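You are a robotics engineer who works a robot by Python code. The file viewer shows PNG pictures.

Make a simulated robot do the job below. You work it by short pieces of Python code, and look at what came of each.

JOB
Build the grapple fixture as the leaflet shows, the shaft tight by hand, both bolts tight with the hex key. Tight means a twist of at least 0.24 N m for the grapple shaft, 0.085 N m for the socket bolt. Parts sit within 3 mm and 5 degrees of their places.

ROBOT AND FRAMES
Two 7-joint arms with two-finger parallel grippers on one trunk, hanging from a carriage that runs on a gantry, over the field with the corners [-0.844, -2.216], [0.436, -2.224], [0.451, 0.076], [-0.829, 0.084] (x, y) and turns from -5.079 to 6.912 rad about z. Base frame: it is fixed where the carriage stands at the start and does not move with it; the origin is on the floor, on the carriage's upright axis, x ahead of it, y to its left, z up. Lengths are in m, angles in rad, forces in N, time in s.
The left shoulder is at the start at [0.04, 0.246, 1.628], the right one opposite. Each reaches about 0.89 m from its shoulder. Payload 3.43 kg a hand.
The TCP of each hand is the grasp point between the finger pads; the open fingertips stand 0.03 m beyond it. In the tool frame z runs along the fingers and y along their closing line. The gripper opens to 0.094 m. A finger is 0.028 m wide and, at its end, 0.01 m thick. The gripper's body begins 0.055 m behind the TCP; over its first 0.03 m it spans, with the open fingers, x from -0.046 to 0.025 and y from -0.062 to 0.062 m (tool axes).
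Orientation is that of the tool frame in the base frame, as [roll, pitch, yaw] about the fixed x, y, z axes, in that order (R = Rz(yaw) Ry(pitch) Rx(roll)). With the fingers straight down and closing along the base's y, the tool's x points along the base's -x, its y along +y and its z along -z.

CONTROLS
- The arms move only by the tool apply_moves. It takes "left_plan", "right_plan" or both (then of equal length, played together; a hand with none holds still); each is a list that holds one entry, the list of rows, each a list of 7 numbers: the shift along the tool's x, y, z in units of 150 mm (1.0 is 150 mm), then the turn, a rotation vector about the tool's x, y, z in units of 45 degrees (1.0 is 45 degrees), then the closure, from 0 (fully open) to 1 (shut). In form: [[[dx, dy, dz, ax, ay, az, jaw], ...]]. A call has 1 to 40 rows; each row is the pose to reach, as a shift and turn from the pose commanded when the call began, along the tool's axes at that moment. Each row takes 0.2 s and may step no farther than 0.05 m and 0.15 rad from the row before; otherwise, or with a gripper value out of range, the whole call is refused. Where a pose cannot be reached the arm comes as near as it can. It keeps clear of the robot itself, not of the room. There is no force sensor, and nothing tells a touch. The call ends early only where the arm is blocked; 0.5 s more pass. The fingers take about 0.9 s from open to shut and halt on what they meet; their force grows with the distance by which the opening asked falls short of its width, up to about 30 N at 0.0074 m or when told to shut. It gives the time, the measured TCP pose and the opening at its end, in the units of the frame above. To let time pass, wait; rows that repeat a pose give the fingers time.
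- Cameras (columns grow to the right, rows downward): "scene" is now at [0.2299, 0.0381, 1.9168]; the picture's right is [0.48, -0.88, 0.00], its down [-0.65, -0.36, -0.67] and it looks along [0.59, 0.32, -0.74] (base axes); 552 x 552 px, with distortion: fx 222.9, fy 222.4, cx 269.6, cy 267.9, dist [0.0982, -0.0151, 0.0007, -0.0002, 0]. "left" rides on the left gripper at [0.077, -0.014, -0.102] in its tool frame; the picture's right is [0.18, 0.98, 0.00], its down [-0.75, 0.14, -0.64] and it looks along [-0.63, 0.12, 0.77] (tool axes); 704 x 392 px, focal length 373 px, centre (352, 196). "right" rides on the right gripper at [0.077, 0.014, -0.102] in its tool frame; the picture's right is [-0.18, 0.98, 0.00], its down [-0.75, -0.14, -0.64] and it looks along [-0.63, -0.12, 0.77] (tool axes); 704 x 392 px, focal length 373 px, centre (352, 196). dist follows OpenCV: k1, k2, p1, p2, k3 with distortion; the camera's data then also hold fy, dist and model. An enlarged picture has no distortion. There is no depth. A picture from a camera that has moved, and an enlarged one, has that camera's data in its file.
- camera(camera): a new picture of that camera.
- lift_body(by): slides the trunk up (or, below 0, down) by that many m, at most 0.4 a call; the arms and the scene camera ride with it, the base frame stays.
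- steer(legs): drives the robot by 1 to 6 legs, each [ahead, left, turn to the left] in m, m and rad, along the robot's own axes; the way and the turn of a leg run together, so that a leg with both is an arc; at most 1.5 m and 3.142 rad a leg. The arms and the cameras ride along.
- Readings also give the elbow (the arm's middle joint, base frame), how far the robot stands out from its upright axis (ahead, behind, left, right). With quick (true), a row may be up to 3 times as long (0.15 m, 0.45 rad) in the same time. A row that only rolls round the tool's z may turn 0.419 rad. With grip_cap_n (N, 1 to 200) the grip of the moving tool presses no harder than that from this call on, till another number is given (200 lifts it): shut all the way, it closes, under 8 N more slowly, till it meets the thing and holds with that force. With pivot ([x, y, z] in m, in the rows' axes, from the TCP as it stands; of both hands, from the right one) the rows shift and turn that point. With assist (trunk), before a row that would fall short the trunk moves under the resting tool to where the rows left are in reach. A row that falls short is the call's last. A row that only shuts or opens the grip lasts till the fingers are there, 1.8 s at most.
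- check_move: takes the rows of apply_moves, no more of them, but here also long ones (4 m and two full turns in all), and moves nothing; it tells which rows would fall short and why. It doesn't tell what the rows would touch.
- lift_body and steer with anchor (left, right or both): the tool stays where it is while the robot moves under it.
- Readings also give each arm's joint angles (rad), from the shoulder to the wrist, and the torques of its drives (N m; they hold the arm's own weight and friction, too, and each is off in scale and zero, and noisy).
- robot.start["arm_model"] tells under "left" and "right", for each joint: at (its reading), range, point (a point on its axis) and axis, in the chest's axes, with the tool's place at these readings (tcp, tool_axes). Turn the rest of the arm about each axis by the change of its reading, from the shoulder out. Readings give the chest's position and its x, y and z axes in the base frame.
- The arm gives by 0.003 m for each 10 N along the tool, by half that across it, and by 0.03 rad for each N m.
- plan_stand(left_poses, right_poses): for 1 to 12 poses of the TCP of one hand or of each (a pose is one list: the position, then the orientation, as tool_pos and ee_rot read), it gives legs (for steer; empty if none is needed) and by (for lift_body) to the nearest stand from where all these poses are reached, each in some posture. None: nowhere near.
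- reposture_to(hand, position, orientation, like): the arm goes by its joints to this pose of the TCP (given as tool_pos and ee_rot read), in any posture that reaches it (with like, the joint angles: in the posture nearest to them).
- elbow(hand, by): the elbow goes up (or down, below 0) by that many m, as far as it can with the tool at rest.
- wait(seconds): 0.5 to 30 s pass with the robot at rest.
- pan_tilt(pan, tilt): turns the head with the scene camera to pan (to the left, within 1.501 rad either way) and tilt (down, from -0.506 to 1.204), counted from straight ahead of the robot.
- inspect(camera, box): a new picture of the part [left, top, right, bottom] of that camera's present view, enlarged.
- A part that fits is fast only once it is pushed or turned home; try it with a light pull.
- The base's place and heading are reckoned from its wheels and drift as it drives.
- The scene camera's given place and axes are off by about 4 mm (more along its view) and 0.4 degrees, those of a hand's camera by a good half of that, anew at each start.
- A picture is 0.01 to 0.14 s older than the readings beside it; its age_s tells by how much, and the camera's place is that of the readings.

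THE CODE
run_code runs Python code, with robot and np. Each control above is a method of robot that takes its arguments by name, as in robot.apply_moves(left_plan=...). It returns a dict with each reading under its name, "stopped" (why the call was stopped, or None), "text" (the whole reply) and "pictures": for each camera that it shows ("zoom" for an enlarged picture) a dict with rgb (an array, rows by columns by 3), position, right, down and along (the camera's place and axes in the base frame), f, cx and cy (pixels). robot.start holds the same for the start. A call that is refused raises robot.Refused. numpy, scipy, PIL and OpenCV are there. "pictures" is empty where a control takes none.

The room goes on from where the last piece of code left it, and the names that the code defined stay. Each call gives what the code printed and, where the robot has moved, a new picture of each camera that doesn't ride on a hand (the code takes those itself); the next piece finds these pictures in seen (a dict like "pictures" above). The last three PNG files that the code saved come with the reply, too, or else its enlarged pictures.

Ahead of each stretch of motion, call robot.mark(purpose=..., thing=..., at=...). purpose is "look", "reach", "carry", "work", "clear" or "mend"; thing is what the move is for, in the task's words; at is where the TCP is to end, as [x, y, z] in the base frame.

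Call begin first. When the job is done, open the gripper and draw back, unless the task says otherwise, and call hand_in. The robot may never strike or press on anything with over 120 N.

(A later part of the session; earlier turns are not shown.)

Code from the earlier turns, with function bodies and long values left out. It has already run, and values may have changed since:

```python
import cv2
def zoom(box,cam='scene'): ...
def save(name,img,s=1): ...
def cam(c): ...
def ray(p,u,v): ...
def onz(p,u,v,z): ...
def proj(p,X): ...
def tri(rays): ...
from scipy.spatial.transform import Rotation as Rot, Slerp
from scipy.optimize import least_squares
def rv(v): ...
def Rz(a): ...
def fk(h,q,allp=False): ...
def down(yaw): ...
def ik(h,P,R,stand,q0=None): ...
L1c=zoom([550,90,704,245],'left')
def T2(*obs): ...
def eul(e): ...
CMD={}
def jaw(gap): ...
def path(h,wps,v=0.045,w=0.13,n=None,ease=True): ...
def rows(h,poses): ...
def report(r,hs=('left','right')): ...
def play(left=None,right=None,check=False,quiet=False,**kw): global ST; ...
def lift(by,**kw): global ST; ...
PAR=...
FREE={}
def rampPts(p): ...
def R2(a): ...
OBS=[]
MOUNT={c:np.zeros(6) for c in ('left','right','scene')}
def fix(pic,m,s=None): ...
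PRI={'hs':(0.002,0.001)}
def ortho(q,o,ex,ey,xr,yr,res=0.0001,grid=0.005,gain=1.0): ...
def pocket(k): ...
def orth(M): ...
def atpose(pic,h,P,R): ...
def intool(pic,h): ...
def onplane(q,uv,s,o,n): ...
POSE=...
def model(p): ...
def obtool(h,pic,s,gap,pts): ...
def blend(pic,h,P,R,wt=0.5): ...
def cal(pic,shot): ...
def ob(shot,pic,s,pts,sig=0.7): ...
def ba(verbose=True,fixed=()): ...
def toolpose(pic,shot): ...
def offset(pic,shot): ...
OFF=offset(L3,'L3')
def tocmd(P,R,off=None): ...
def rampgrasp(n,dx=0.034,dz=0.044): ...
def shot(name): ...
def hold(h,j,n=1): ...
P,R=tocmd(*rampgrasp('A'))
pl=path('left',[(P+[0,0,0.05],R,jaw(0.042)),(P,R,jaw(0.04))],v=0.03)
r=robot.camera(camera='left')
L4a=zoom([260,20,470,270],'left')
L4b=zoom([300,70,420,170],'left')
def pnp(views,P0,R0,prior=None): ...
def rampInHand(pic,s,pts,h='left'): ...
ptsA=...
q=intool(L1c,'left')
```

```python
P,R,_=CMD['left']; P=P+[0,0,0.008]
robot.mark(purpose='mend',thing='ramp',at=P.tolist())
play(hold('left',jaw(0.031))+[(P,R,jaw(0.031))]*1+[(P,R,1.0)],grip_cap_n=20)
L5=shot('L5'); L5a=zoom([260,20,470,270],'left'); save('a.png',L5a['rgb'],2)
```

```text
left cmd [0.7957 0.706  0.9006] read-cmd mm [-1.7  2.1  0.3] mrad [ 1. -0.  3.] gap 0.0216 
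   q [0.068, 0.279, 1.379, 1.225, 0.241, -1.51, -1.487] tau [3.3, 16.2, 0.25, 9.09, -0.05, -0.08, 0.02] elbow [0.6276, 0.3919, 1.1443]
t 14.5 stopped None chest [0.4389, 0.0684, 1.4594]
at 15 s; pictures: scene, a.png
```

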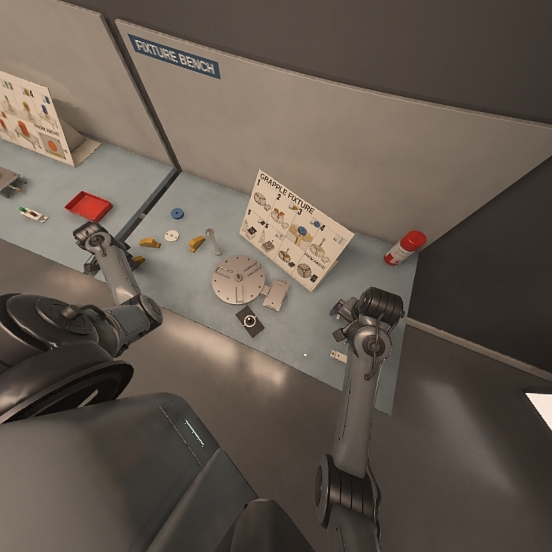

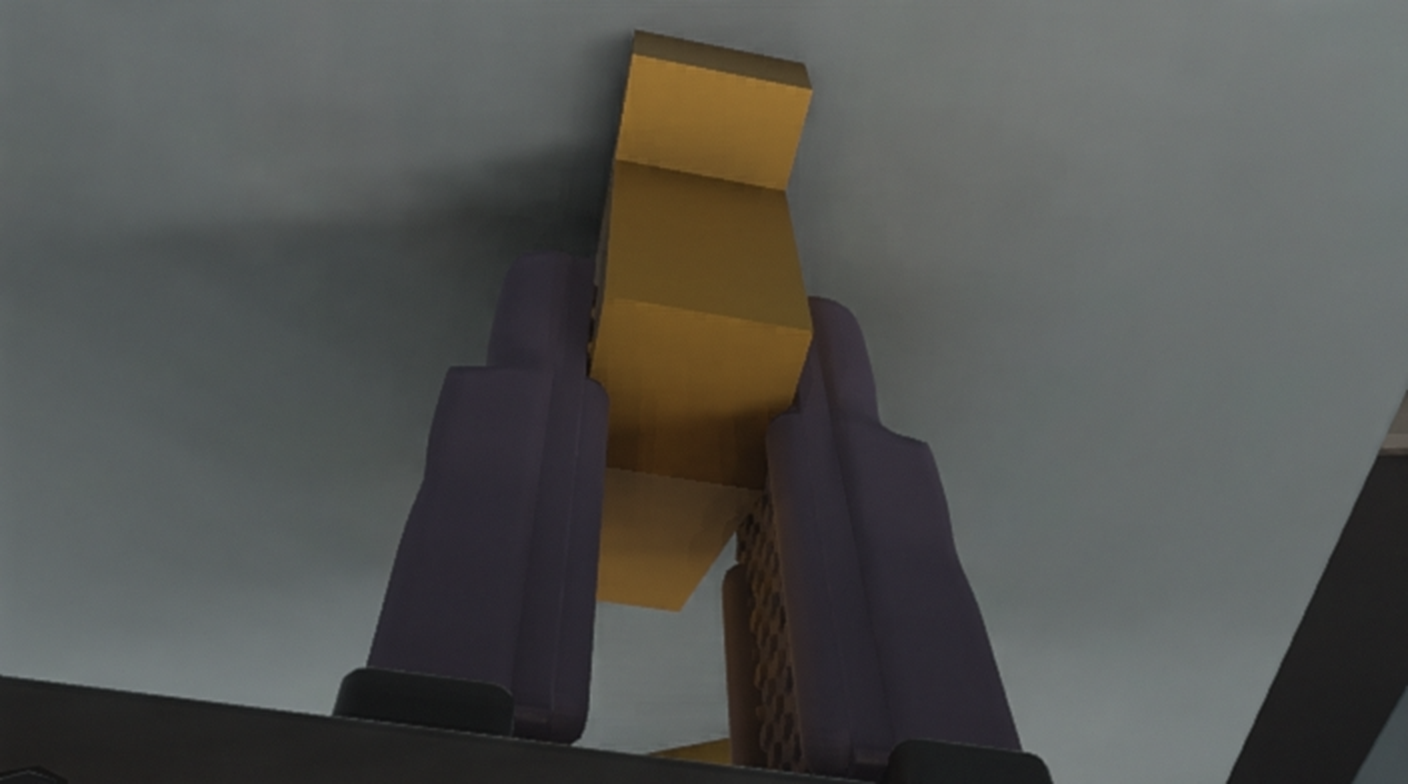

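```python
ptsA={'botF-':(637,30),'botF+':(805,63),'toeF-':(634,54),'toeF+':(812,89),'root-':(616,158),'root+':(786,189),'topF-':(604,296),'topF+':(813,330),'tail+':(679,611)}
G=rampInHand(L5a,2,ptsA)
def ramptarget(k,G,dz=0.0,r0=0.0165):
    o,Rk=pocket(k); o=o.copy(); o[2]=PAR['H']+0.020
    Pr=o+Rk@[r0,0,dz]; R=Rk@G[1].T
    return Pr-R@G[0],R
P,R=tocmd(*ramptarget(1,G,0.016)); print(P)
P0,R0,_=CMD['left']
pl=path('left',[(P0+[0,-0.004,0.04],None,None),([0.80,0.62,0.975],down(-0.55),None),([0.825,0.42,0.98],down(-1.6),None),(P+[-0.003,0.008,0.03],down(-2.55),None),(P,R,None)])
play(pl,check=True)
robot.mark(purpose='carry',thing='ramp',at=(P-[0,0,0.016]).tolist())
play(pl)
L6=shot('L6'); save('a.png',L6['rgb'],2)
```

```text
ramp in hand mm [35.04  0.08 51.41] mrad [1.  3.9 2.3] rms 0.37 grip centre [ 0.93  0.03 21.54]
[0.86448307 0.25458198 0.9361293 ]
21 rows: every row is in reach
left cmd [0.8645 0.2546 0.9361] read-cmd mm [-0.6  0.1 -0.1] mrad [3. 0. 2.] gap 0.0216 
   q [-0.243, -0.096, 0.304, 1.929, -0.183, -1.674, -2.405] tau [5.86, 1.4, 0.4, 9.8, 0.01, -0.02, -0.02] elbow [0.5038, 0.2849, 1.1229]
t 19.6 stopped None chest [0.4376, 0.0688, 1.4581]
at 20 s; pictures: scene, a.png
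```

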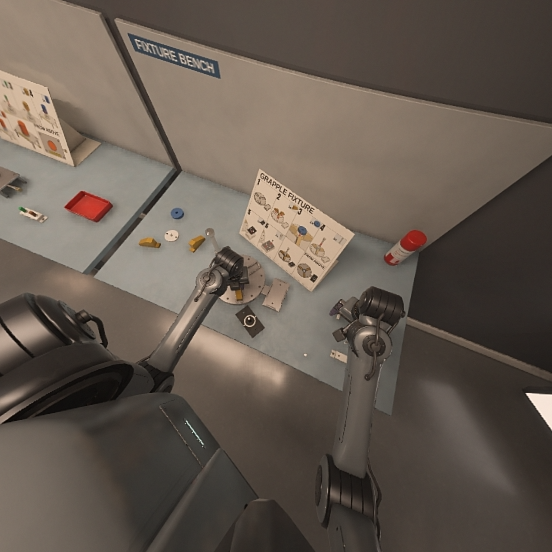

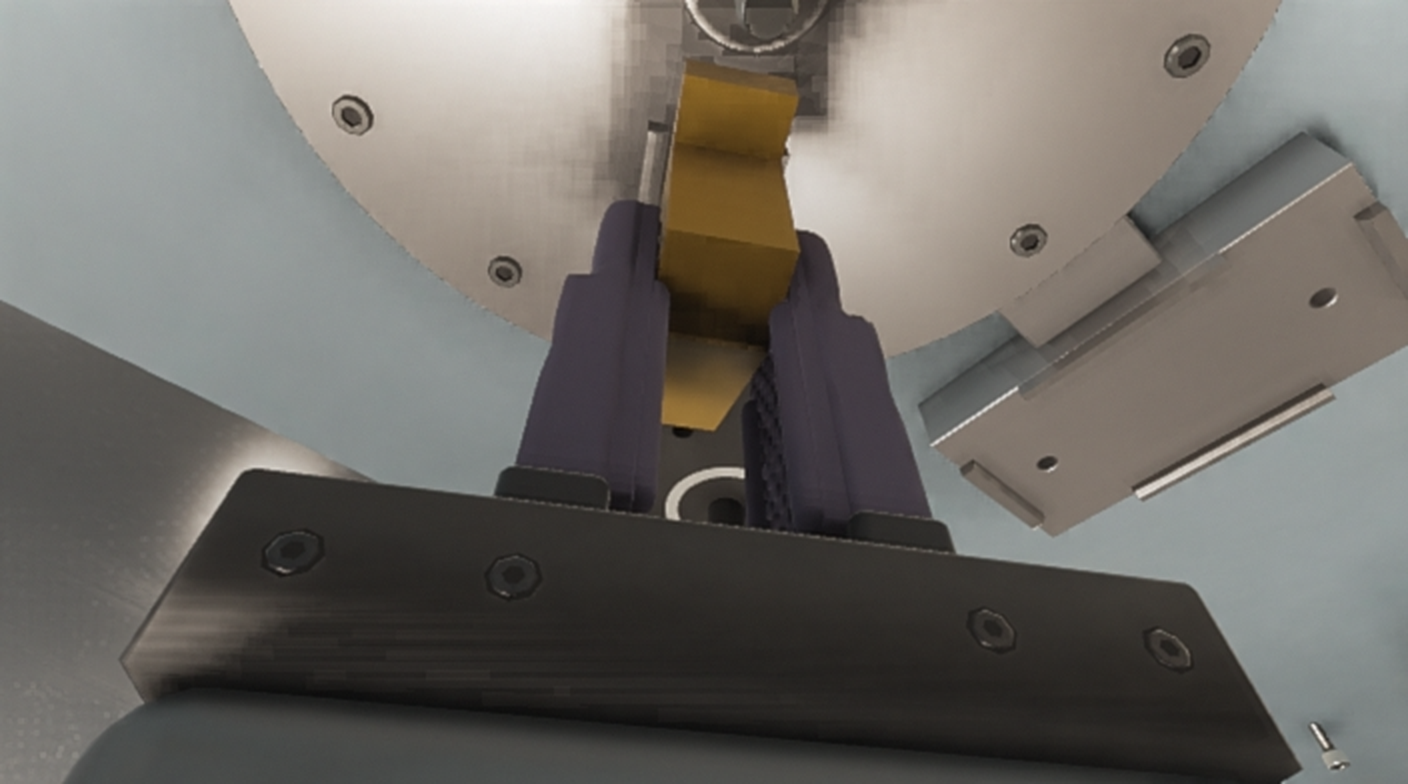

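```python
from scipy import ndimage as ndi
def zoomat(h,uv,half=33):
    W,Hh_=(552,552) if h=='scene' else (704,392)
    hx,hy=(46,46) if h=='scene' else (half*704/392,half)
    u=np.clip(uv[0],hx,W-hx); v=np.clip(uv[1],hy,Hh_-hy)
    return zoom([u-hx,v-hy,u+hx,v+hy],h)
def blob(z,uv,rad,search=None):
    g=ndi.gaussian_filter(z['rgb'].astype(float).mean(2),1.0)
    search=search or 2.5*rad
    Y,X=np.mgrid[:g.shape[0],:g.shape[1]]; X=X+.5;Y=Y+.5
    gs=ndi.gaussian_filter(g,rad*0.45); gs[np.hypot(X-uv[0],Y-uv[1])>search]=1e9
    y,x=np.unravel_index(np.argmin(gs),g.shape); c=np.array([x+.5,y+.5])
    for it in range(3):
        d=np.hypot(X-c[0],Y-c[1]); lo=np.median(g[d<rad*0.5]); hi=np.median(g[(d>rad*1.25)&(d<rad*1.55)])
        m=(g<(lo+hi)/2)&(d<rad*1.45); m=ndi.binary_opening(m,iterations=max(1,int(rad*0.25)))
        lab,n=ndi.label(m); k=lab[int(c[1]),int(c[0])]
        if k==0: return None
        m=ndi.binary_fill_holes(lab==k); c=np.array([X[m].mean(),Y[m].mean()])
    return c
def autofid(name,pic,names,add=True,fn='b.png',rad=0.0018):
    h={'L':'left','R':'right','S':'scene'}[name[0]]; d=model(PAR); d.update(FREE); tiles=[]; out={}
    for n in names:
        uv=proj(cal(pic,name),d[n])[0]
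        if not(3<uv[0]<pic['rgb'].shape[1]-3 and 3<uv[1]<pic['rgb'].shape[0]-3): print(n,'out'); continue
        z=zoomat(h,uv); q=cal(z,name); u=proj(q,d[n])[0]
        r=(rad if n[0]=='s' else 0.0028)*z['f']/((d[n]-q['position'])@q['along'])
        c=blob(z,u,r)
        if c is None: print(n,'none'); continue
        out[n]=(z,c)
        if add: ob(name,z,1,{n:c},sig=1.0)
        k=int(3.2*r); M=np.array([[1,0,k-c[0]+.5],[0,1,k-c[1]+.5]],float)*(100/k)
        t=cv2.warpAffine(np.ascontiguousarray(z['rgb']),M,(200,200),flags=cv2.INTER_CUBIC); t=np.clip(t*1.4,0,255).astype(np.uint8)
        cv2.drawMarker(t,(100,100),(255,0,0),cv2.MARKER_CROSS,12); cv2.putText(t,n,(3,14),0,0.5,(0,255,255),1); tiles.append(t)
        print(n,((c-u)/r*1.8).round(1),end=' ')
    if tiles: save(fn,np.hstack(tiles))
    return out
autofid('L6',L6,['s60','s90','s150','s180'])
L6a=zoom([260,20,470,270],'left'); save('a.png',L6a['rgb'],2)
L6b=zoom([450,50,704,280],'left'); save('c.png',L6b['rgb'],2)
```

```text
s60 [-0.6 -0.1] s90 [-0.4  0.1] s150 [-0.5 -3. ] s180 [-0.1  0.2]
at 20 s; pictures: b.png, a.png, c.png
```

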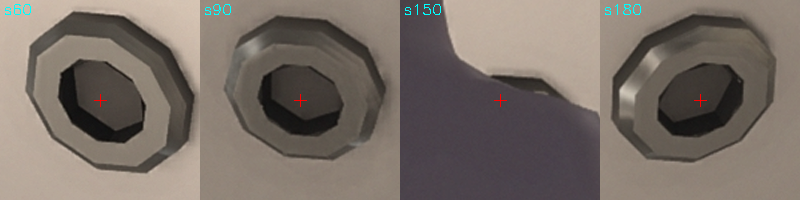

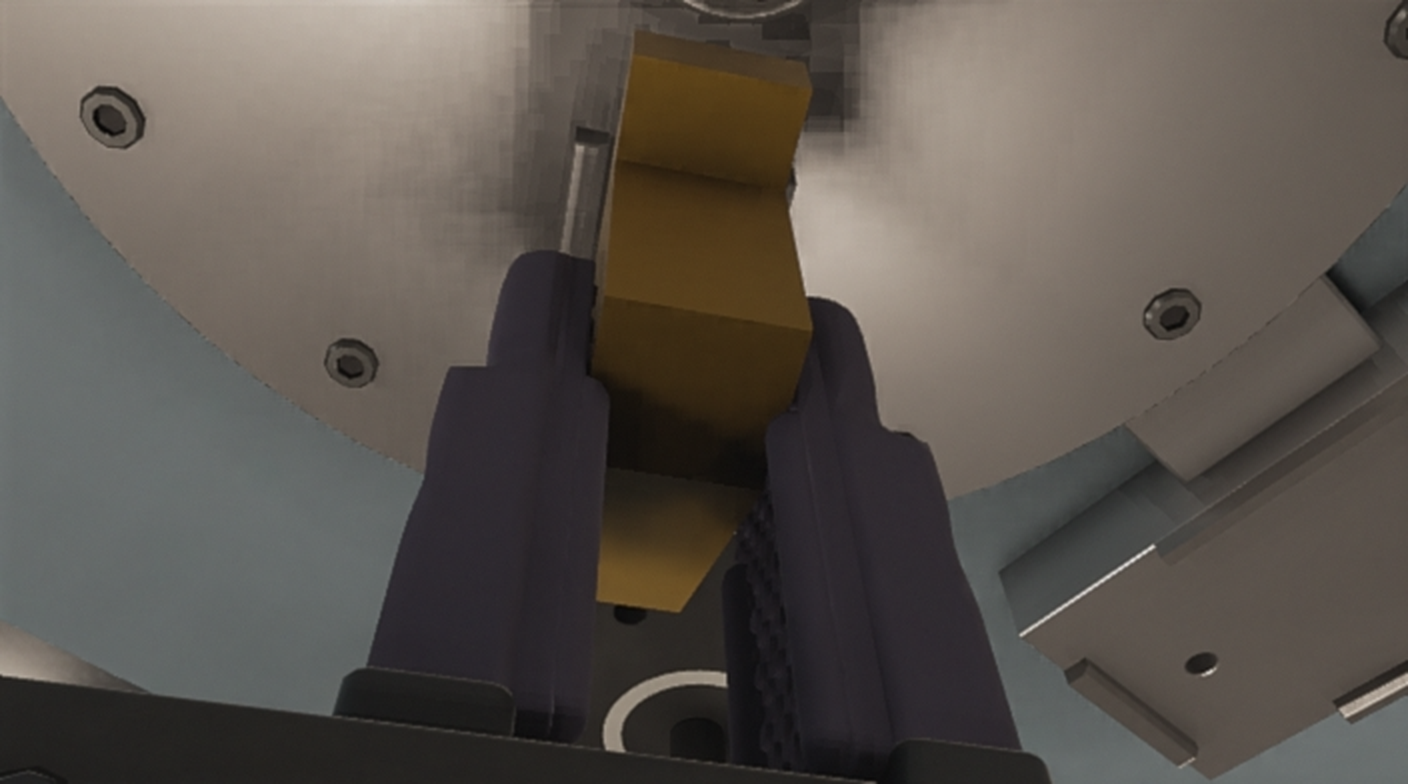

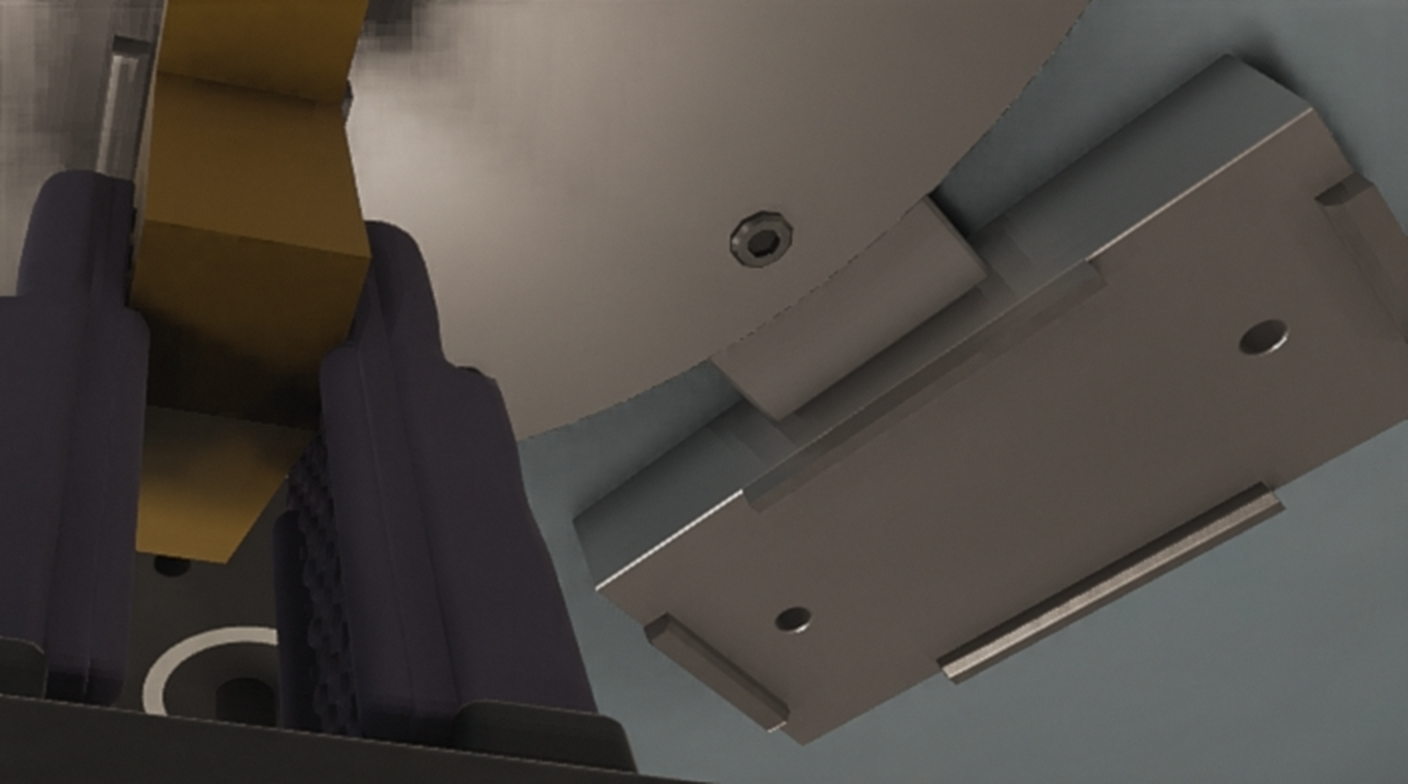

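```python
def drop(sh,n): OBS[:]=[o for o in OBS if not(o[0]==sh and o[3]==n)]
drop('L6','s150')
autofid('L6',L6,['s210'])
ob('L6',L6b,2,dict(hN=(793,620),hF=(1264,337),seatNL=(596,589),seatbNL=(573,519),seatFL=(1313,108),seatbFL=(1228,54),seatNR=(803,745)))
PRI.update(hb=(0.020,0.0002),hseat=(0.020,0.0002),hs=(0.0015,0.001))
ba(['H','bx','by','bphi','hb','hs','hseat','hstud'])
OFF=offset(L6,'L6')
ptsA={'botF-':(637,31),'botF+':(805,64),'toeF-':(634,55),'toeF+':(812,90),'root-':(616,159),'root+':(786,190),'topF-':(604,297),'topF+':(813,331),'tail+':(680,612)}
G=rampInHand(L6a,2,ptsA)
P,R=tocmd(*ramptarget(1,G,0.0)); print(P,(P-CMD['left'][0])*1000,Rot.from_matrix(R@CMD['left'][1].T).as_rotvec()*1000)
```

```text
s210 [0.9 0.6] H 0.8491(1.0), bx 0.9084(0.6), by 0.2804(0.6), bphi 1.5631(1.8), hb 0.0200(0.2), hs 0.0015(0.3), hstud 0.0407(0.4), hseat 0.0198(0.2)
left [-0.6 -2.1 -1.3 -4.3 -0.1 -2.5]; right [ 0.  0.  0.  0.  0. -0.]; scene [ 2.3 -0.1 -2.6  2.8  5.  -3. ]; 
L2 [-0.2  0.   0.8 -1.1 -0.1 -0.1]; L3 [ 0.5 -0.  -0.2  0.5 -0.8 -0. ]; S1 [-0.1 -0.2 -0.2 -0.  -0.2  0.1]; S3 [ 0.1 -0.   0.3 -0.2 -0.1 -0.1]; L6 [-0.   0.1 -0.5 -2.4  1.1  2.3]; 
rms 0.89 [('T', 'g502f+', array([-0.6, -2.2])), ('L6', 's180', array([2.9, 1.4])), ('L6', 's210', array([-6.5, -4.1]))]
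true-cmd [-0.7  0.5  0.2] [-0.4  1.1  3.9]
ramp in hand mm [34.91  0.09 51.43] mrad [-0.4  2.1  0.2] rms 0.35 grip centre [ 0.85  0.07 21.5 ]
[0.86444169 0.25464511 0.92033368] [ -0.04137159   0.06312997 -15.79561814] [ 1.80515139 -1.75600924 -6.73013171]
at 20 s; pictures: b.png
```

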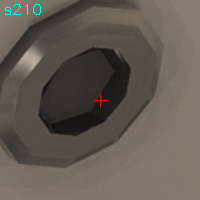

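```python
def rect(q,o,half,res,ex=np.array([1.,0,0]),ey=np.array([0,1.,0])):
    n=int(round(half/res)); xs=np.arange(-n,n+1)*res; X,Y=np.meshgrid(xs,-xs)
    uv=(proj(q,np.array(o)+X.reshape(-1,1)*ex+Y.reshape(-1,1)*ey)-0.5).astype(np.float32)
    return cv2.remap(np.ascontiguousarray(q['rgb']),uv[:,0].reshape(X.shape),uv[:,1].reshape(X.shape),cv2.INTER_CUBIC,borderMode=cv2.BORDER_REPLICATE)
def hexpts(Rr,th,n=10):
    P=[];N=[]
    for k in range(6):
        a=th+k*np.pi/3; nn=np.array([np.cos(a),np.sin(a)]); tt=np.array([-nn[1],nn[0]])
        for s in np.linspace(-.8,.8,n): P.append(nn*Rr+tt*s*Rr*0.577);N.append(nn)
    return np.array(P),np.array(N)
def hexfit(im,res,radii,search,circle=False,absolute=False,sm=2.0):
    g=np.log(ndi.gaussian_filter(im.astype(float).mean(2),sm)+8); gy,gx=np.gradient(g); gy=-gy
    n=im.shape[0]//2; S=int(search/res); best=(-1e9,)
    sc=np.percentile(np.hypot(gx,gy),90)
    for Rr in radii:
        for th in ([0] if circle else np.radians(np.arange(0,60,5))):
            if circle: a=np.linspace(0,2*np.pi,60,endpoint=False); N=np.c_[np.cos(a),np.sin(a)]; P=N*Rr
            else: P,N=hexpts(Rr,th)
            acc=0
            for p,nn in zip(P,N):
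                u=n+int(round(p[0]/res)); v=n-int(round(p[1]/res)); sl=(slice(v-S,v+S+1),slice(u-S,u+S+1))
                d=(gx[sl]*nn[0]+gy[sl]*nn[1])/sc; acc=acc+np.tanh(np.abs(d)*0.6 if absolute else d*0.6)
            y,x=np.unravel_index(np.argmax(acc),acc.shape)
            if acc[y,x]>best[0]: best=(acc[y,x],(x-S)*res,-(y-S)*res,Rr,th)
    return (best[0]/60,)+best[1:]
def autofid(name,pic,names,add=True,fn='b.png',zs=None,search=0.0025):
    h={'L':'left','R':'right','S':'scene'}[name[0]]; d=model(PAR); d.update(FREE); tiles=[]; out={}
    for n in names:
        uv=proj(cal(pic,name),d[n])[0]
        if not(3<uv[0]<pic['rgb'].shape[1]-3 and 3<uv[1]<pic['rgb'].shape[0]-3): print(n,'out'); continue
        z=zoomat(h,uv); q=cal(z,name); res=0.00005; im=rect(q,d[n],0.007,res)
        hole=n[0]!='s'
        sc,x,y,Rr,th=hexfit(im,res,[0.0028,0.003,0.0032,0.0034] if hole else [0.0017,0.0018,0.0019,0.002],search,circle=hole,absolute=hole)
        c=proj(q,d[n]+[x,y,0])[0]; ok=sc>0.5; out[n]=(z,c,x,y)
        if add and ok: drop(name,n); ob(name,z,1,{n:c},sig=1.0)
        t=np.clip(im*1.4,0,255).astype(np.uint8); m=t.shape[0]//2
        cv2.circle(t,(int(m+x/res),int(m-y/res)),int(Rr/res),(0,255,0) if ok else (255,0,0),1); t=cv2.resize(t,(160,160),interpolation=cv2.INTER_AREA); cv2.putText(t,n,(3,14),0,0.5,(0,255,255),1); tiles.append(t)
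        print(n,round(sc,2),np.round([x*1000,y*1000,Rr*1000],2),end=' | ')
    if tiles and fn: save(fn,np.hstack(tiles))
    print(); return out
autofid('L6',L6,['s60','s90','s180','s210','hN','hF'])
ba(['H','bx','by','bphi','hb','hs','hseat','hstud'])
OFF=offset(L6,'L6')
G=rampInHand(L6a,2,ptsA)
P,R=tocmd(*ramptarget(1,G,0.0)); print(P,(P-CMD['left'][0])*1000,Rot.from_matrix(R@CMD['left'][1].T).as_rotvec()*1000)
```

```text
s60 0.42 [-0.3  -0.15  2.  ] | s90 0.44 [-0.3  0.   2. ] | s180 0.43 [-0.45  0.4   2.  ] | s210 0.45 [-0.15  0.85  2.  ] | hN 0.91 [0.05 0.05 3.2 ] | hF 0.94 [0.05 0.45 3.2 ] | 
H 0.8489(1.0), bx 0.9085(0.6), by 0.2804(0.6), bphi 1.5632(1.7), hb 0.0200(0.2), hs 0.0015(0.3), hstud 0.0408(0.4), hseat 0.0197(0.2)
left [-0.6 -2.1 -1.2 -3.9  0.1 -2.4]; right [0. 0. 0. 0. 0. 0.]; scene [ 2.3 -0.1 -2.5  2.8  4.9 -3. ]; 
L2 [-0.2  0.1  0.8 -1.3 -0.2 -0.1]; L3 [ 0.5 -0.  -0.2  0.4 -0.9 -0. ]; S1 [-0.  -0.2 -0.2  0.  -0.2  0.1]; S3 [ 0.1 -0.   0.3 -0.2 -0.1 -0.1]; L6 [-0.   0.1 -0.4 -2.4  0.5  2.3]; 
rms 0.93 [('T', 'g502f+', array([-0.6, -2.2])), ('L6', 's180', array([3.1, 0.9])), ('L6', 's210', array([-6.8, -4.8]))]
true-cmd [-0.7  0.5  0.2] [-0.5  0.5  3.8]
ramp in hand mm [34.87  0.1  51.53] mrad [-0.6  2.3  0.2] rms 0.35 grip centre [ 0.8   0.08 21.61]
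[0.86453101 0.25464152 0.9203274 ] [  0.04794444   0.05954173 -15.80189987] [ 1.88966186 -0.85047879 -6.66244848]
at 20 s; pictures: b.png
```

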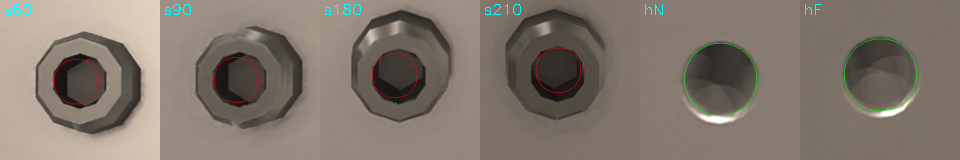

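```python
def autofid(name,pic,names,add=True,fn='b.png',search=0.0025):
    h={'L':'left','R':'right','S':'scene'}[name[0]]; d=model(PAR); d.update(FREE); tiles=[]; out={}
    for n in names:
        uv=proj(cal(pic,name),d[n])[0]
        if not(3<uv[0]<pic['rgb'].shape[1]-3 and 3<uv[1]<pic['rgb'].shape[0]-3): continue
        z=zoomat(h,uv); q=cal(z,name); res=0.00005; im=rect(q,d[n],0.007,res)
        hole=n[0]!='s'
        sc,x,y,Rr,th=hexfit(im,res,[0.0032,0.0033,0.0034,0.0035] if hole else [0.0022,0.0023,0.0024],search,circle=True,absolute=hole)
        c=proj(q,d[n]+[x,y,0])[0]; ok=sc>0.8; out[n]=(z,c,x,y)
        if add and ok: drop(name,n); ob(name,z,1,{n:c},sig=2.5 if hole else 1.0)
        t=np.clip(im*1.4,0,255).astype(np.uint8); m=t.shape[0]//2
        cv2.circle(t,(int(m+x/res),int(m-y/res)),int(Rr/res),(0,255,0) if ok else (255,0,0),1); t=cv2.resize(t,(140,140),interpolation=cv2.INTER_AREA); cv2.putText(t,n,(3,14),0,0.5,(0,255,255),1); tiles.append(t)
        print(n,round(sc,2),np.round([x*1000,y*1000,Rr*1000],2),end=' | ')
    if tiles and fn: save(fn,np.hstack(tiles))
    print(); return out
SCR=['s%d'%k for k in (30,60,90,150,180,210,270,300,330)]
autofid('L6',L6,['s60','s90','s180','s210','hN','hF'])
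PRI.update(hs=(0.002,0.001))
ba(['H','bx','by','bphi','hb','hs','hseat','hstud'])
OFF=offset(L6,'L6')
G=rampInHand(L6a,2,ptsA)
P,R=tocmd(*ramptarget(1,G,0.0)); print(P,(P-CMD['left'][0])*1000,Rot.from_matrix(R@CMD['left'][1].T).as_rotvec()*1000)
```

```text
s60 0.94 [ 0.05 -0.1   2.3 ] | s90 0.94 [0.05 0.05 2.3 ] | s180 0.93 [-0.1  0.3  2.3] | s210 0.96 [-0.25  0.5   2.3 ] | hN 0.91 [ 0.   -0.05  3.2 ] | hF 0.94 [-0.1   0.35  3.2 ] | 
H 0.8489(1.0), bx 0.9084(0.6), by 0.2806(0.5), bphi 1.5633(1.7), hb 0.0200(0.2), hs 0.0014(0.3), hstud 0.0407(0.4), hseat 0.0198(0.2)
left [-0.5 -1.9 -1.3 -3.  -0.4 -2.5]; right [-0. -0. -0. -0.  0. -0.]; scene [ 2.2 -0.4 -2.4  2.4  4.8 -3.2]; 
L2 [-0.2  0.   0.6 -0.9 -0.4  0.3]; L3 [ 0.4  0.1 -0.3  0.6 -1.   0.1]; S1 [-0.  -0.1 -0.2 -0.  -0.2  0.1]; S3 [ 0.1 -0.   0.3 -0.2 -0.1 -0. ]; L6 [ 0.  -0.1 -0.2 -0.9  0.2  1. ]; 
rms 0.65 [('T', 'g502f+', array([-0.6, -2.2])), ('L6', 'hF', array([2.1, 1.3]))]
true-cmd [-0.6  0.6  0.4] [1.  0.2 2.6]
ramp in hand mm [34.92  0.11 51.43] mrad [-0.1  2.8  0.4] rms 0.34 grip centre [ 0.84  0.09 21.52]
[0.86432869 0.25483469 0.92002311] [ -0.15437137   0.25271242 -16.10618844] [-0.3083012  -0.35287719 -4.94375782]
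at 20 s; pictures: b.png
```

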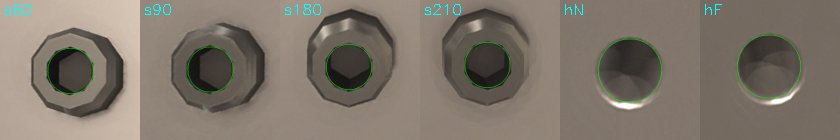

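```python
robot.mark(purpose='carry',thing='ramp',at=P.tolist())
play([(P+[0,0,0.009],R,1.0),(P+[0,0,0.004],R,1.0),(P+[0,0,0.001],R,1.0),(P+[0,0,0.0002],R,1.0)])
L7=shot('L7'); L7a=zoom([260,20,470,270],'left'); save('a.png',L7a['rgb'],1.5)
autofid('L7',L7,['s60','s90','s180','s210'],fn=None); ba(False); OFF=offset(L7,'L7')
def drawramp(im,q,P,R,s=1,col=(0,255,0)):
    rp={k:proj(q,P+R@v)[0]*s for k,v in rampPts(PAR).items()}
    for k,v in rp.items(): cv2.circle(im,(int(v[0]*16-8),int(v[1]*16-8)),40,col,1,cv2.LINE_AA,4)
    return im
def up(pic,s,g=1.0): return np.clip(cv2.resize(np.ascontiguousarray(pic['rgb']),None,fx=s,fy=s,interpolation=cv2.INTER_CUBIC)*g,0,255).astype(np.uint8)
o,Rk=pocket(1)
save('a.png',drawramp(up(L7a,1.5,1.3),cal(L7a,'L7'),o+Rk@[0.0165,0,0],Rk,1.5))
```

```text
left cmd [0.8643 0.2548 0.9202] read-cmd mm [-1.2  2.9  0.3] mrad [ 5. -1. -0.] gap 0.0216 
   q [-0.246, -0.087, 0.3, 1.885, -0.188, -1.627, -2.402] tau [5.62, 2.23, -0.03, 9.48, -0.07, 0.02, 0.01] elbow [0.5029, 0.2863, 1.1249]
t 20.7 stopped None chest [0.4376, 0.0687, 1.4581]
s60 0.95 [-0.6  0.9  2.3] | s90 0.94 [-0.65  0.65  2.3 ] | s180 0.92 [-0.2   0.25  2.3 ] | s210 0.96 [0.05 0.35 2.4 ] | 
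true-cmd [-0.4  0.9  0.4] [ 2.2 -1.1 -0.1]
at 21 s; pictures: scene, a.png
```

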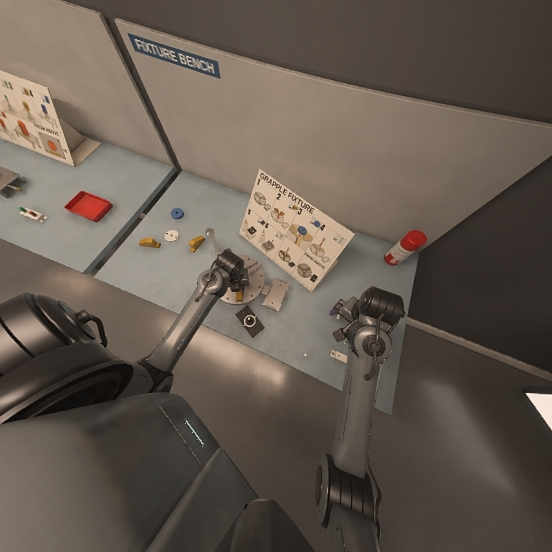

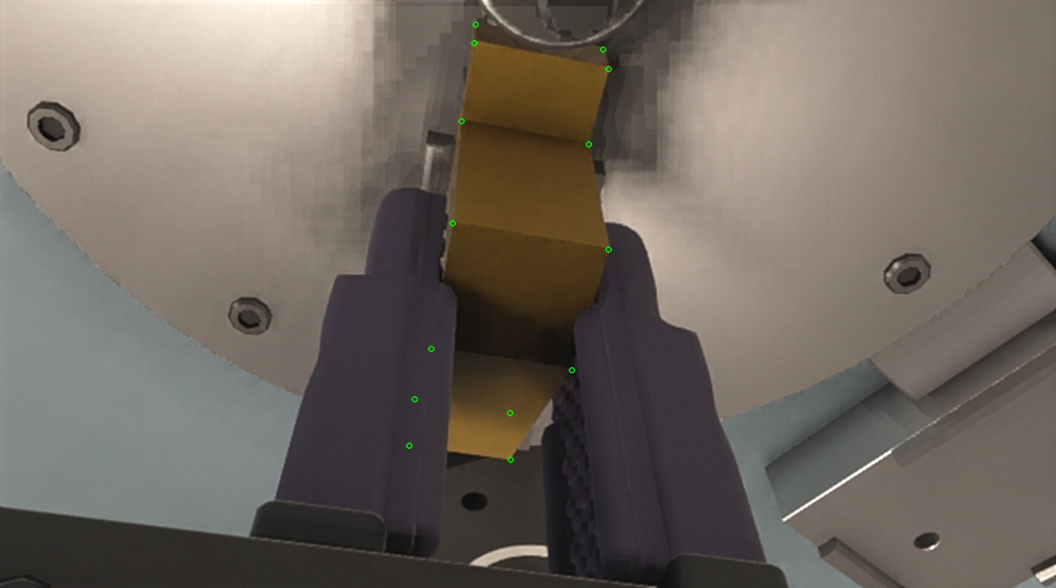

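```python
def drawbox(im,q,P,R,xr,yr,zr,s=1,col=(0,255,0)):
    c=np.array([[x,y,z] for x in xr for y in yr for z in zr]); uv=proj(q,c@R.T+P)*s
    for i in range(8):
        for j in range(i):
            if bin(i^j).count('1')==1: cv2.line(im,tuple(uv[i].astype(int)),tuple(uv[j].astype(int)),col,1,cv2.LINE_AA)
    return im
z1=zoom([180,225,272,317]); z2=zoom([320,275,412,367])
ims=[]
for z,h in ((z1,'left'),(z2,'right')):
    ims.append(drawbox(up(z,1.25,1.6),fix(z,MOUNT['scene']),CMD[h][0],CMD[h][1],(-0.046,0.025),(-0.062,0.062),(-0.055,-0.085),1.25))
save('a.png',np.hstack(ims))
```

```text
at 21 s; pictures: a.png
```

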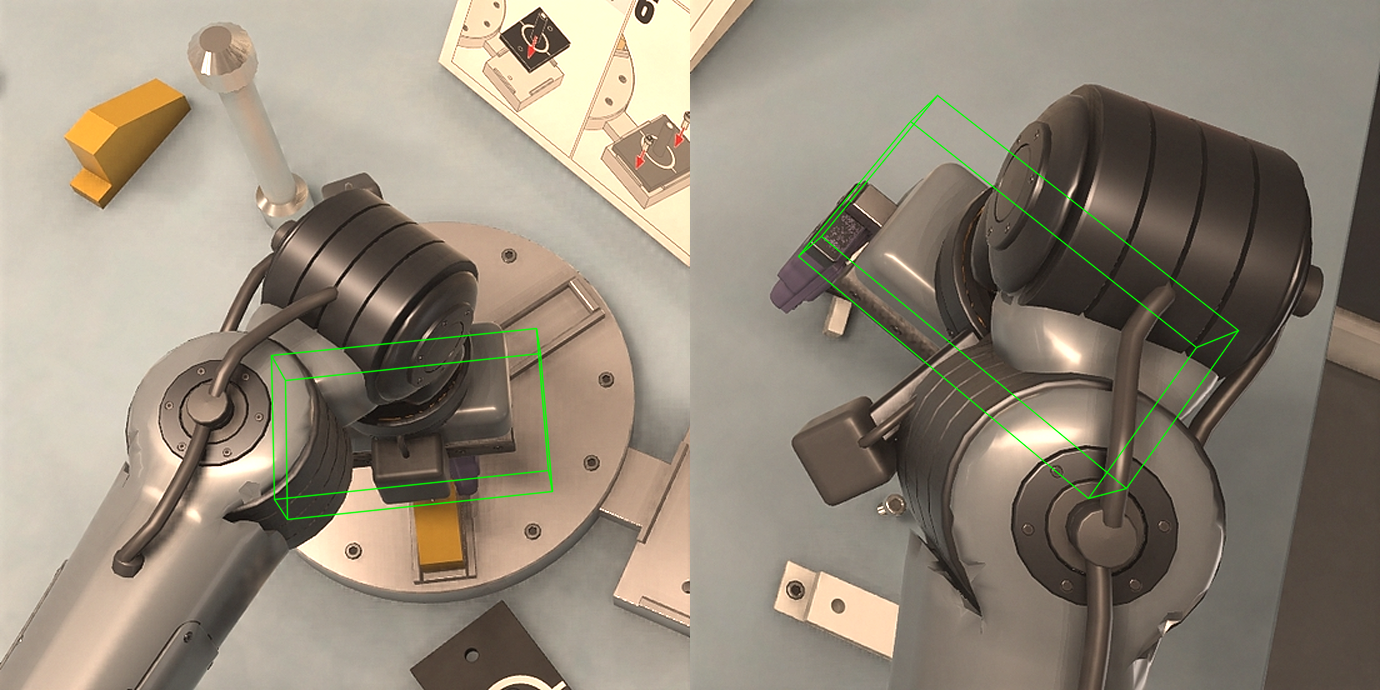

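```python
P0,R0,_=CMD['left']
Pg,Rg=tocmd(*rampgrasp('C',dx=0.035,dz=0.0515),off=(np.array([-0.0007,0.0007,0.0003]),np.eye(3))); print(Pg)
j=jaw(0.038)
pl=hold('left',j)+path('left',[(P0+[0,0,0.04],None,j),([0.86,0.33,0.98],down(-2.0),j),([0.865,0.46,0.98],down(-1.0),j),([0.93,0.535,0.972],down(-0.35),j),(Pg+[-0.002,0,0.045],Rg,j),(Pg,Rg,j)],w=0.14)
pl=[(P,R,j) for P,R,_ in pl]
play(pl,check=True)
for P,R,_ in pl: print(P.round(3),round(np.hypot(P[0]-PAR['shx'],P[1]-PAR['shy']),3),end='; ')
```

```text
[0.98291691 0.52432106 0.90026864]
22 rows: every row is in reach
[0.864 0.255 0.92 ] 0.206; [0.864 0.255 0.95 ] 0.206; [0.864 0.258 0.966] 0.204; [0.863 0.271 0.973] 0.194; [0.862 0.291 0.977] 0.18; [0.86  0.313 0.979] 0.166; [0.86  0.332 0.98 ] 0.155; [0.86 0.35 0.98] 0.146; [0.86  0.368 0.98 ] 0.138; [0.861 0.387 0.98 ] 0.132; [0.862 0.405 0.98 ] 0.128; [0.863 0.424 0.98 ] 0.126; [0.864 0.442 0.98 ] 0.127; [0.865 0.459 0.98 ] 0.13; [0.869 0.478 0.98 ] 0.133; [0.88  0.499 0.979] 0.135; [0.895 0.518 0.977] 0.136; [0.914 0.532 0.975] 0.134; [0.938 0.534 0.97 ] 0.125; [0.98  0.524 0.948] 0.105; [0.983 0.524 0.919] 0.105; [0.983 0.524 0.9  ] 0.105;
at 21 s; pictures: scene
```

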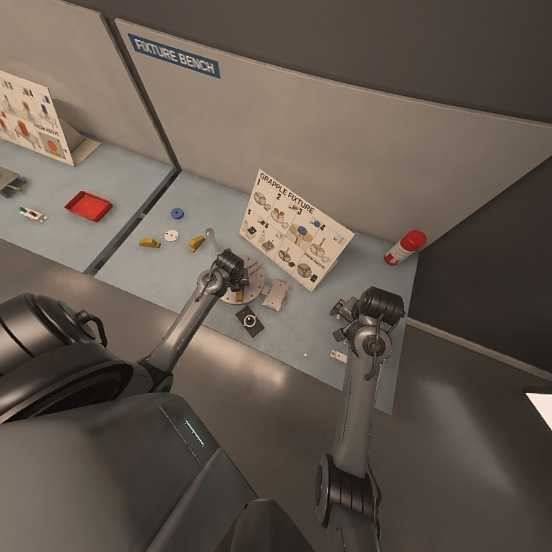

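```python
robot.mark(purpose='reach',thing='ramp',at=Pg.tolist())
play(pl+[(Pg,Rg,j),(Pg,Rg,1.0)],grip_cap_n=20)
L8=shot('L8'); L8a=zoom([260,20,470,270],'left'); save('a.png',L8a['rgb'],2)
```

```text
left cmd [0.9829 0.5243 0.9003] read-cmd mm [-2.8  2.1  0. ] mrad [-1. -1.  3.] gap 0.0217 
   q [0.264, 0.206, 0.796, 1.171, 0.602, -1.485, -1.225] tau [10.64, 11.13, -0.22, 7.51, 0.03, -0.3, -0.01] elbow [0.6932, 0.3307, 1.147]
t 27.2 stopped None chest [0.4379, 0.0689, 1.4579]
at 27 s; pictures: scene, a.png
```

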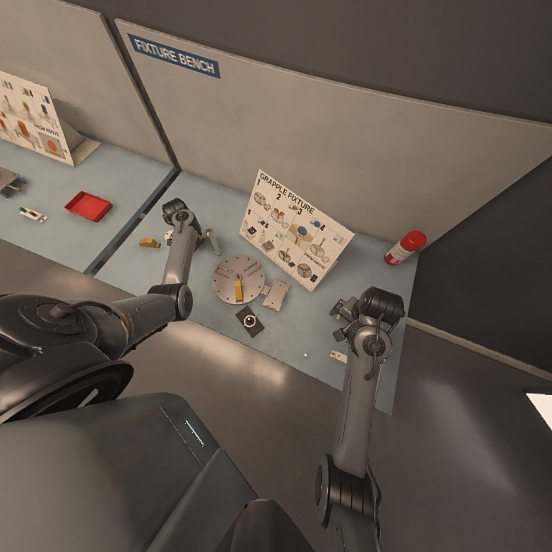

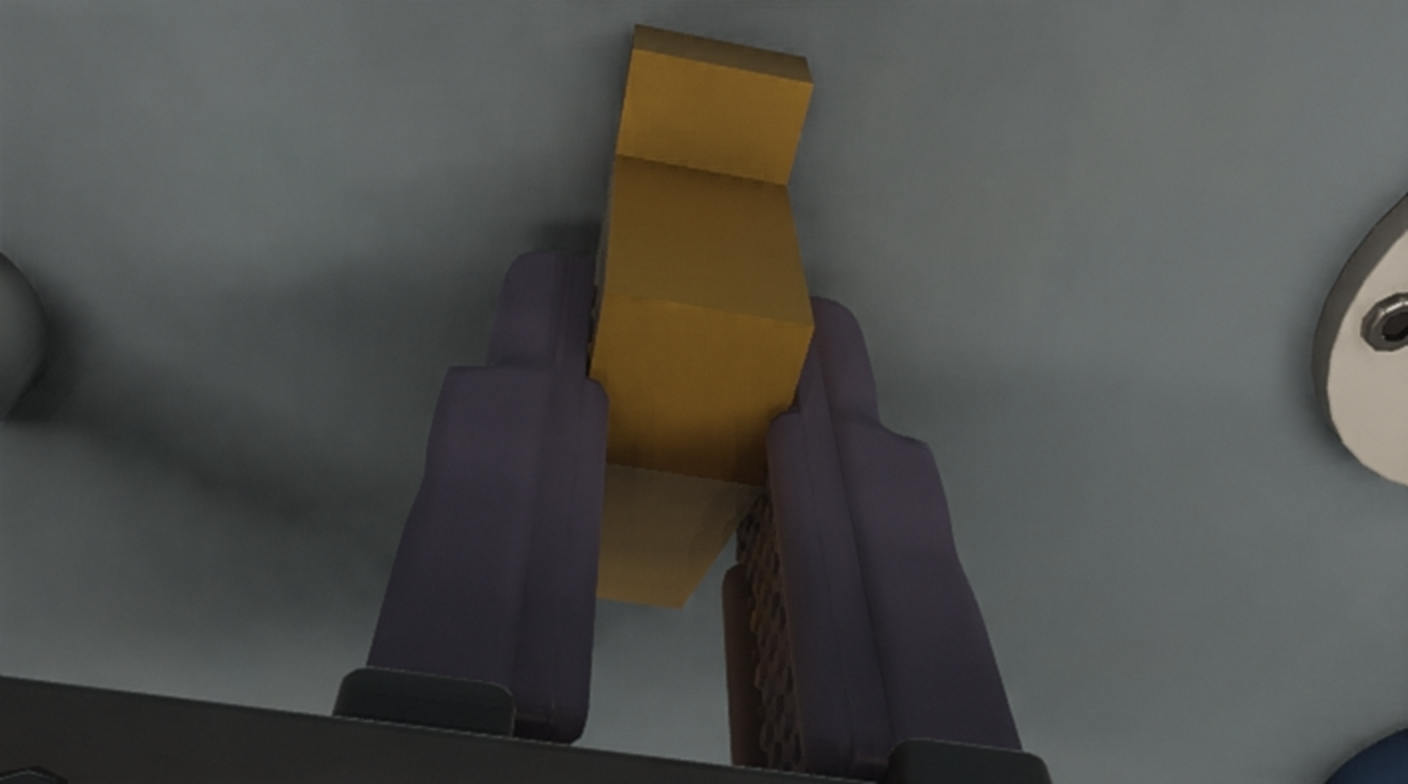

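```python
ptsC={'botF-':(637,24),'botF+':(806,57),'toeF-':(634,48),'toeF+':(813,83),'root-':(616,153),'root+':(787,184),'topF-':(604,292),'topF+':(814,326),'tail+':(682,608)}
G=rampInHand(L8a,2,ptsC)
OFF0=(np.array([-0.0005,0.0007,0.0004]),np.eye(3))
P,R=tocmd(*ramptarget(2,G,0.016),off=OFF0); print(P)
P0,R0,_=CMD['left']
pl=path('left',[(P0+[-0.006,0.002,0.04],None,None),([0.905,0.515,0.972],down(-0.22),None),([0.862,0.425,0.982],down(-0.33),None),([0.895,0.315,0.985],down(-0.45),None),(P+[-0.004,0.004,0.035],R,None),(P,R,None)],v=0.04)
play(pl,check=True)
print(min(np.hypot(p[0]-PAR['shx'],p[1]-PAR['shy']) for p,_,_ in pl),[p.round(3) for p,_,_ in pl[-5:]])
robot.mark(purpose='carry',thing='ramp',at=(P-[0,0,0.016]).tolist())
play(pl)
L9=shot('L9'); L9a=zoom([260,20,470,270],'left'); save('a.png',L9a['rgb'],2)
autofid('L9',L9,SCR+['hF']); ba(['H','bx','by','bphi']); OFF=offset(L9,'L9')
```

```text
ramp in hand mm [ 3.585e+01 -3.000e-02  5.108e+01] mrad [-0.1  7.5 -2.8] rms 0.34 grip centre [ 1.63  0.06 21.34]
[0.95364421 0.25376325 0.93601819]
13 rows: every row is in reach
0.10667249715281149 [array([0.893, 0.318, 0.985]), array([0.92 , 0.285, 0.982]), array([0.948, 0.26 , 0.973]), array([0.953, 0.254, 0.953]), array([0.954, 0.254, 0.936])]
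left cmd [0.9536 0.2538 0.936 ] read-cmd mm [-1.2  2.1  2.1] mrad [-2. -2.  1.] gap 0.0216 
   q [0.009, 0.061, 0.113, 1.656, 0.593, -1.681, -0.885] tau [12.15, 3.25, 0.89, 9.02, -0.07, 0.03, 0.02] elbow [0.6018, 0.2952, 1.12]
t 30.3 stopped None chest [0.4375, 0.0688, 1.4581]
s180 0.93 [ 0.85 -0.1   2.3 ] | s210 0.98 [ 0.95 -0.05  2.3 ] | s270 0.3 [0.2  2.45 2.3 ] | s300 0.99 [0.95 0.1  2.3 ] | s330 0.98 [1.  0.2 2.4] | hF 0.95 [0.8 0.1 3.2] | 
H 0.8493(0.8), bx 0.9085(0.4), by 0.2809(0.4), bphi 1.5639(1.6)
left [-0.5 -2.  -1.5 -3.3 -0.3 -2.9]; right [-0. -0. -0.  0. -0.  0.]; scene [ 2.  -0.7 -2.6  2.6  4.8 -3.7]; 
S1 [-0.  -0.1 -0.2 -0.  -0.2  0.1]; S3 [ 0.1 -0.   0.4 -0.3 -0.1 -0. ]; L6 [ 0.1  0.   0.1 -0.6  0.   1.1]; L7 [ 0.1 -0.6 -0.4 -0.2 -0.4 -0.1]; L9 [-0.5  0.1 -0.2 -0.3 -0.1  0.1]; 
rms 0.65 [('T', 'g502f+', array([-0.7, -2.1])), ('L6', 'hF', array([2.1, 1.1]))]
true-cmd [-1.   0.9  0.8] [-1.1 -1.7  1.4]
at 30 s; pictures: scene, a.png, b.png
```

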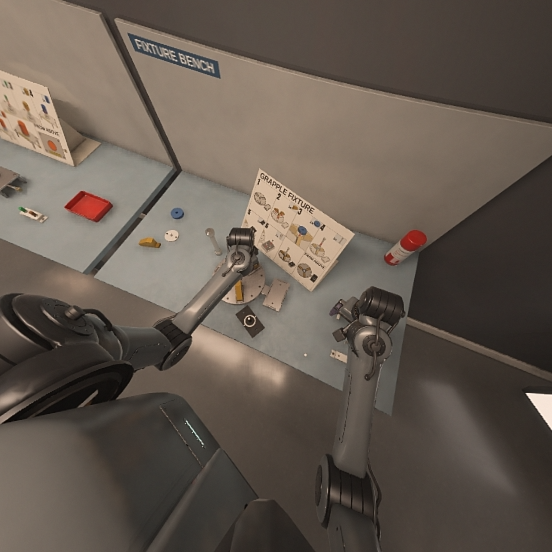

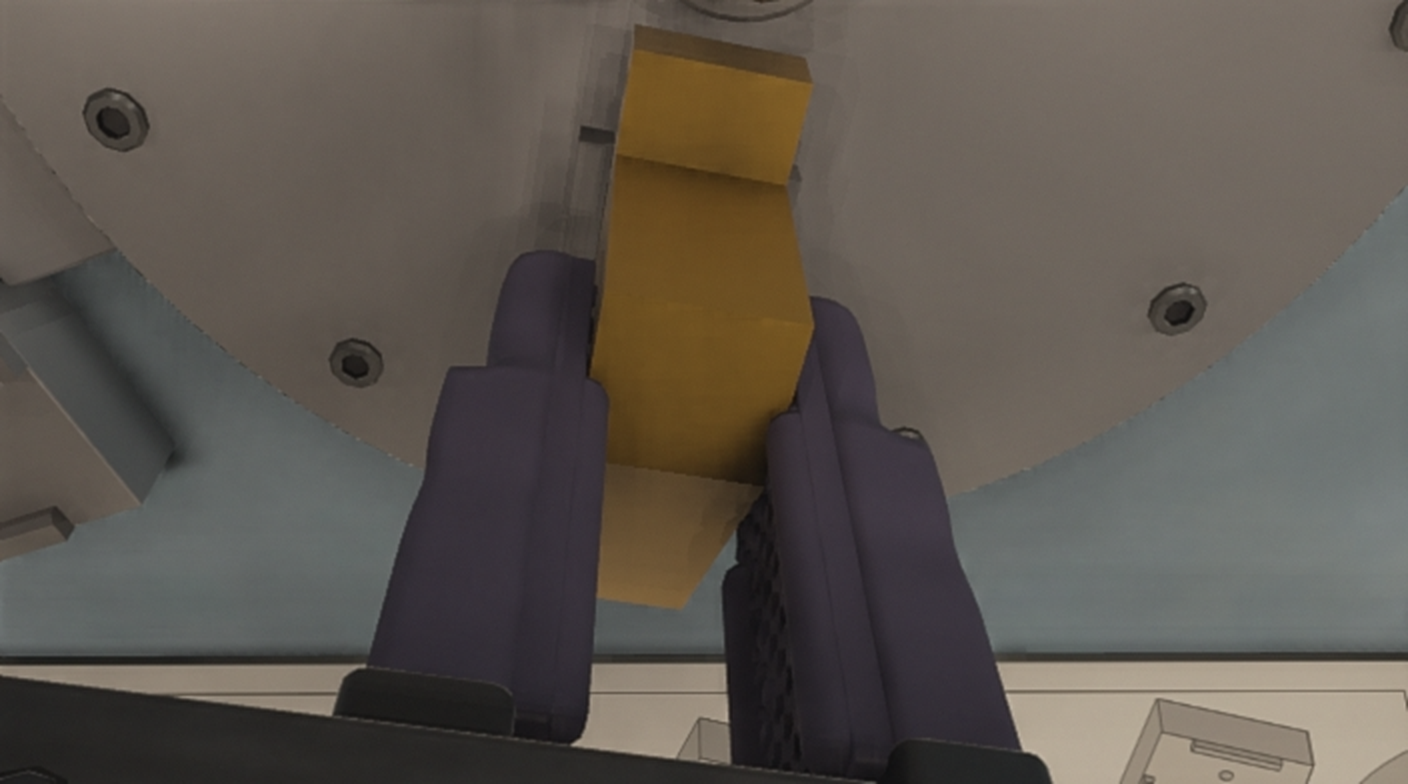

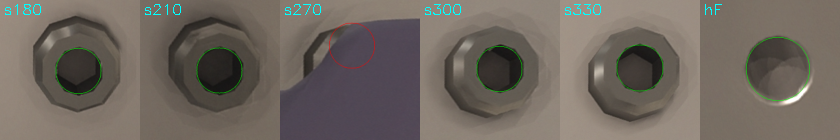

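```python
ptsC2={k:(u,v+1) for k,(u,v) in ptsC.items()}
G=rampInHand(L9a,2,ptsC2)
P,R=tocmd(*ramptarget(2,G,0.0)); print(P,(P-CMD['left'][0])*1000,Rot.from_matrix(R@CMD['left'][1].T).as_rotvec()*1000)
robot.mark(purpose='carry',thing='ramp',at=P.tolist())
play([(P+[0,0,0.009],R,1.0),(P+[0,0,0.004],R,1.0),(P+[0,0,0.001],R,1.0),(P+[0,0,0.0002],R,1.0)])
L10=shot('L10'); L10a=zoom([260,20,470,270],'left')
autofid('L10',L10,['s180','s210','s300','s330'],fn=None); ba(False); OFF=offset(L10,'L10')
o,Rk=pocket(2)
save('a.png',drawramp(up(L10a,1.5,1.3),cal(L10a,'L10'),o+Rk@[0.0165,0,0],Rk,1.5))
```

```text
ramp in hand mm [ 3.589e+01 -5.000e-02  5.078e+01] mrad [-0.2  6.6 -3.1] rms 0.34 grip centre [ 1.69  0.05 21.  ]
[0.95445485 0.25359066 0.91954323] [  0.81063739  -0.17259425 -16.47496561] [ 1.49154206  2.498222   -1.37306156]
left cmd [0.9545 0.2536 0.9197] read-cmd mm [-2.2  3.1  4.3] mrad [ -5. -12.   4.] gap 0.0217 
   q [0.014, 0.031, 0.141, 1.621, 0.581, -1.634, -0.902] tau [11.12, 2.68, -0.19, 6.47, -0.25, 0.76, 0.03] elbow [0.6011, 0.2884, 1.12]
t 31.4 stopped None chest [0.4373, 0.0693, 1.4581]
s180 0.92 [0.3 1.  2.3] | s210 0.99 [-0.2  0.9  2.3] | s300 1.0 [-0.35 -0.45  2.3 ] | s330 0.99 [ 0.1  -0.65  2.3 ] | 
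true-cmd [-1.4  1.8  3.5] [-4.6 -5.9  3.9]
at 31 s; pictures: scene, a.png
```

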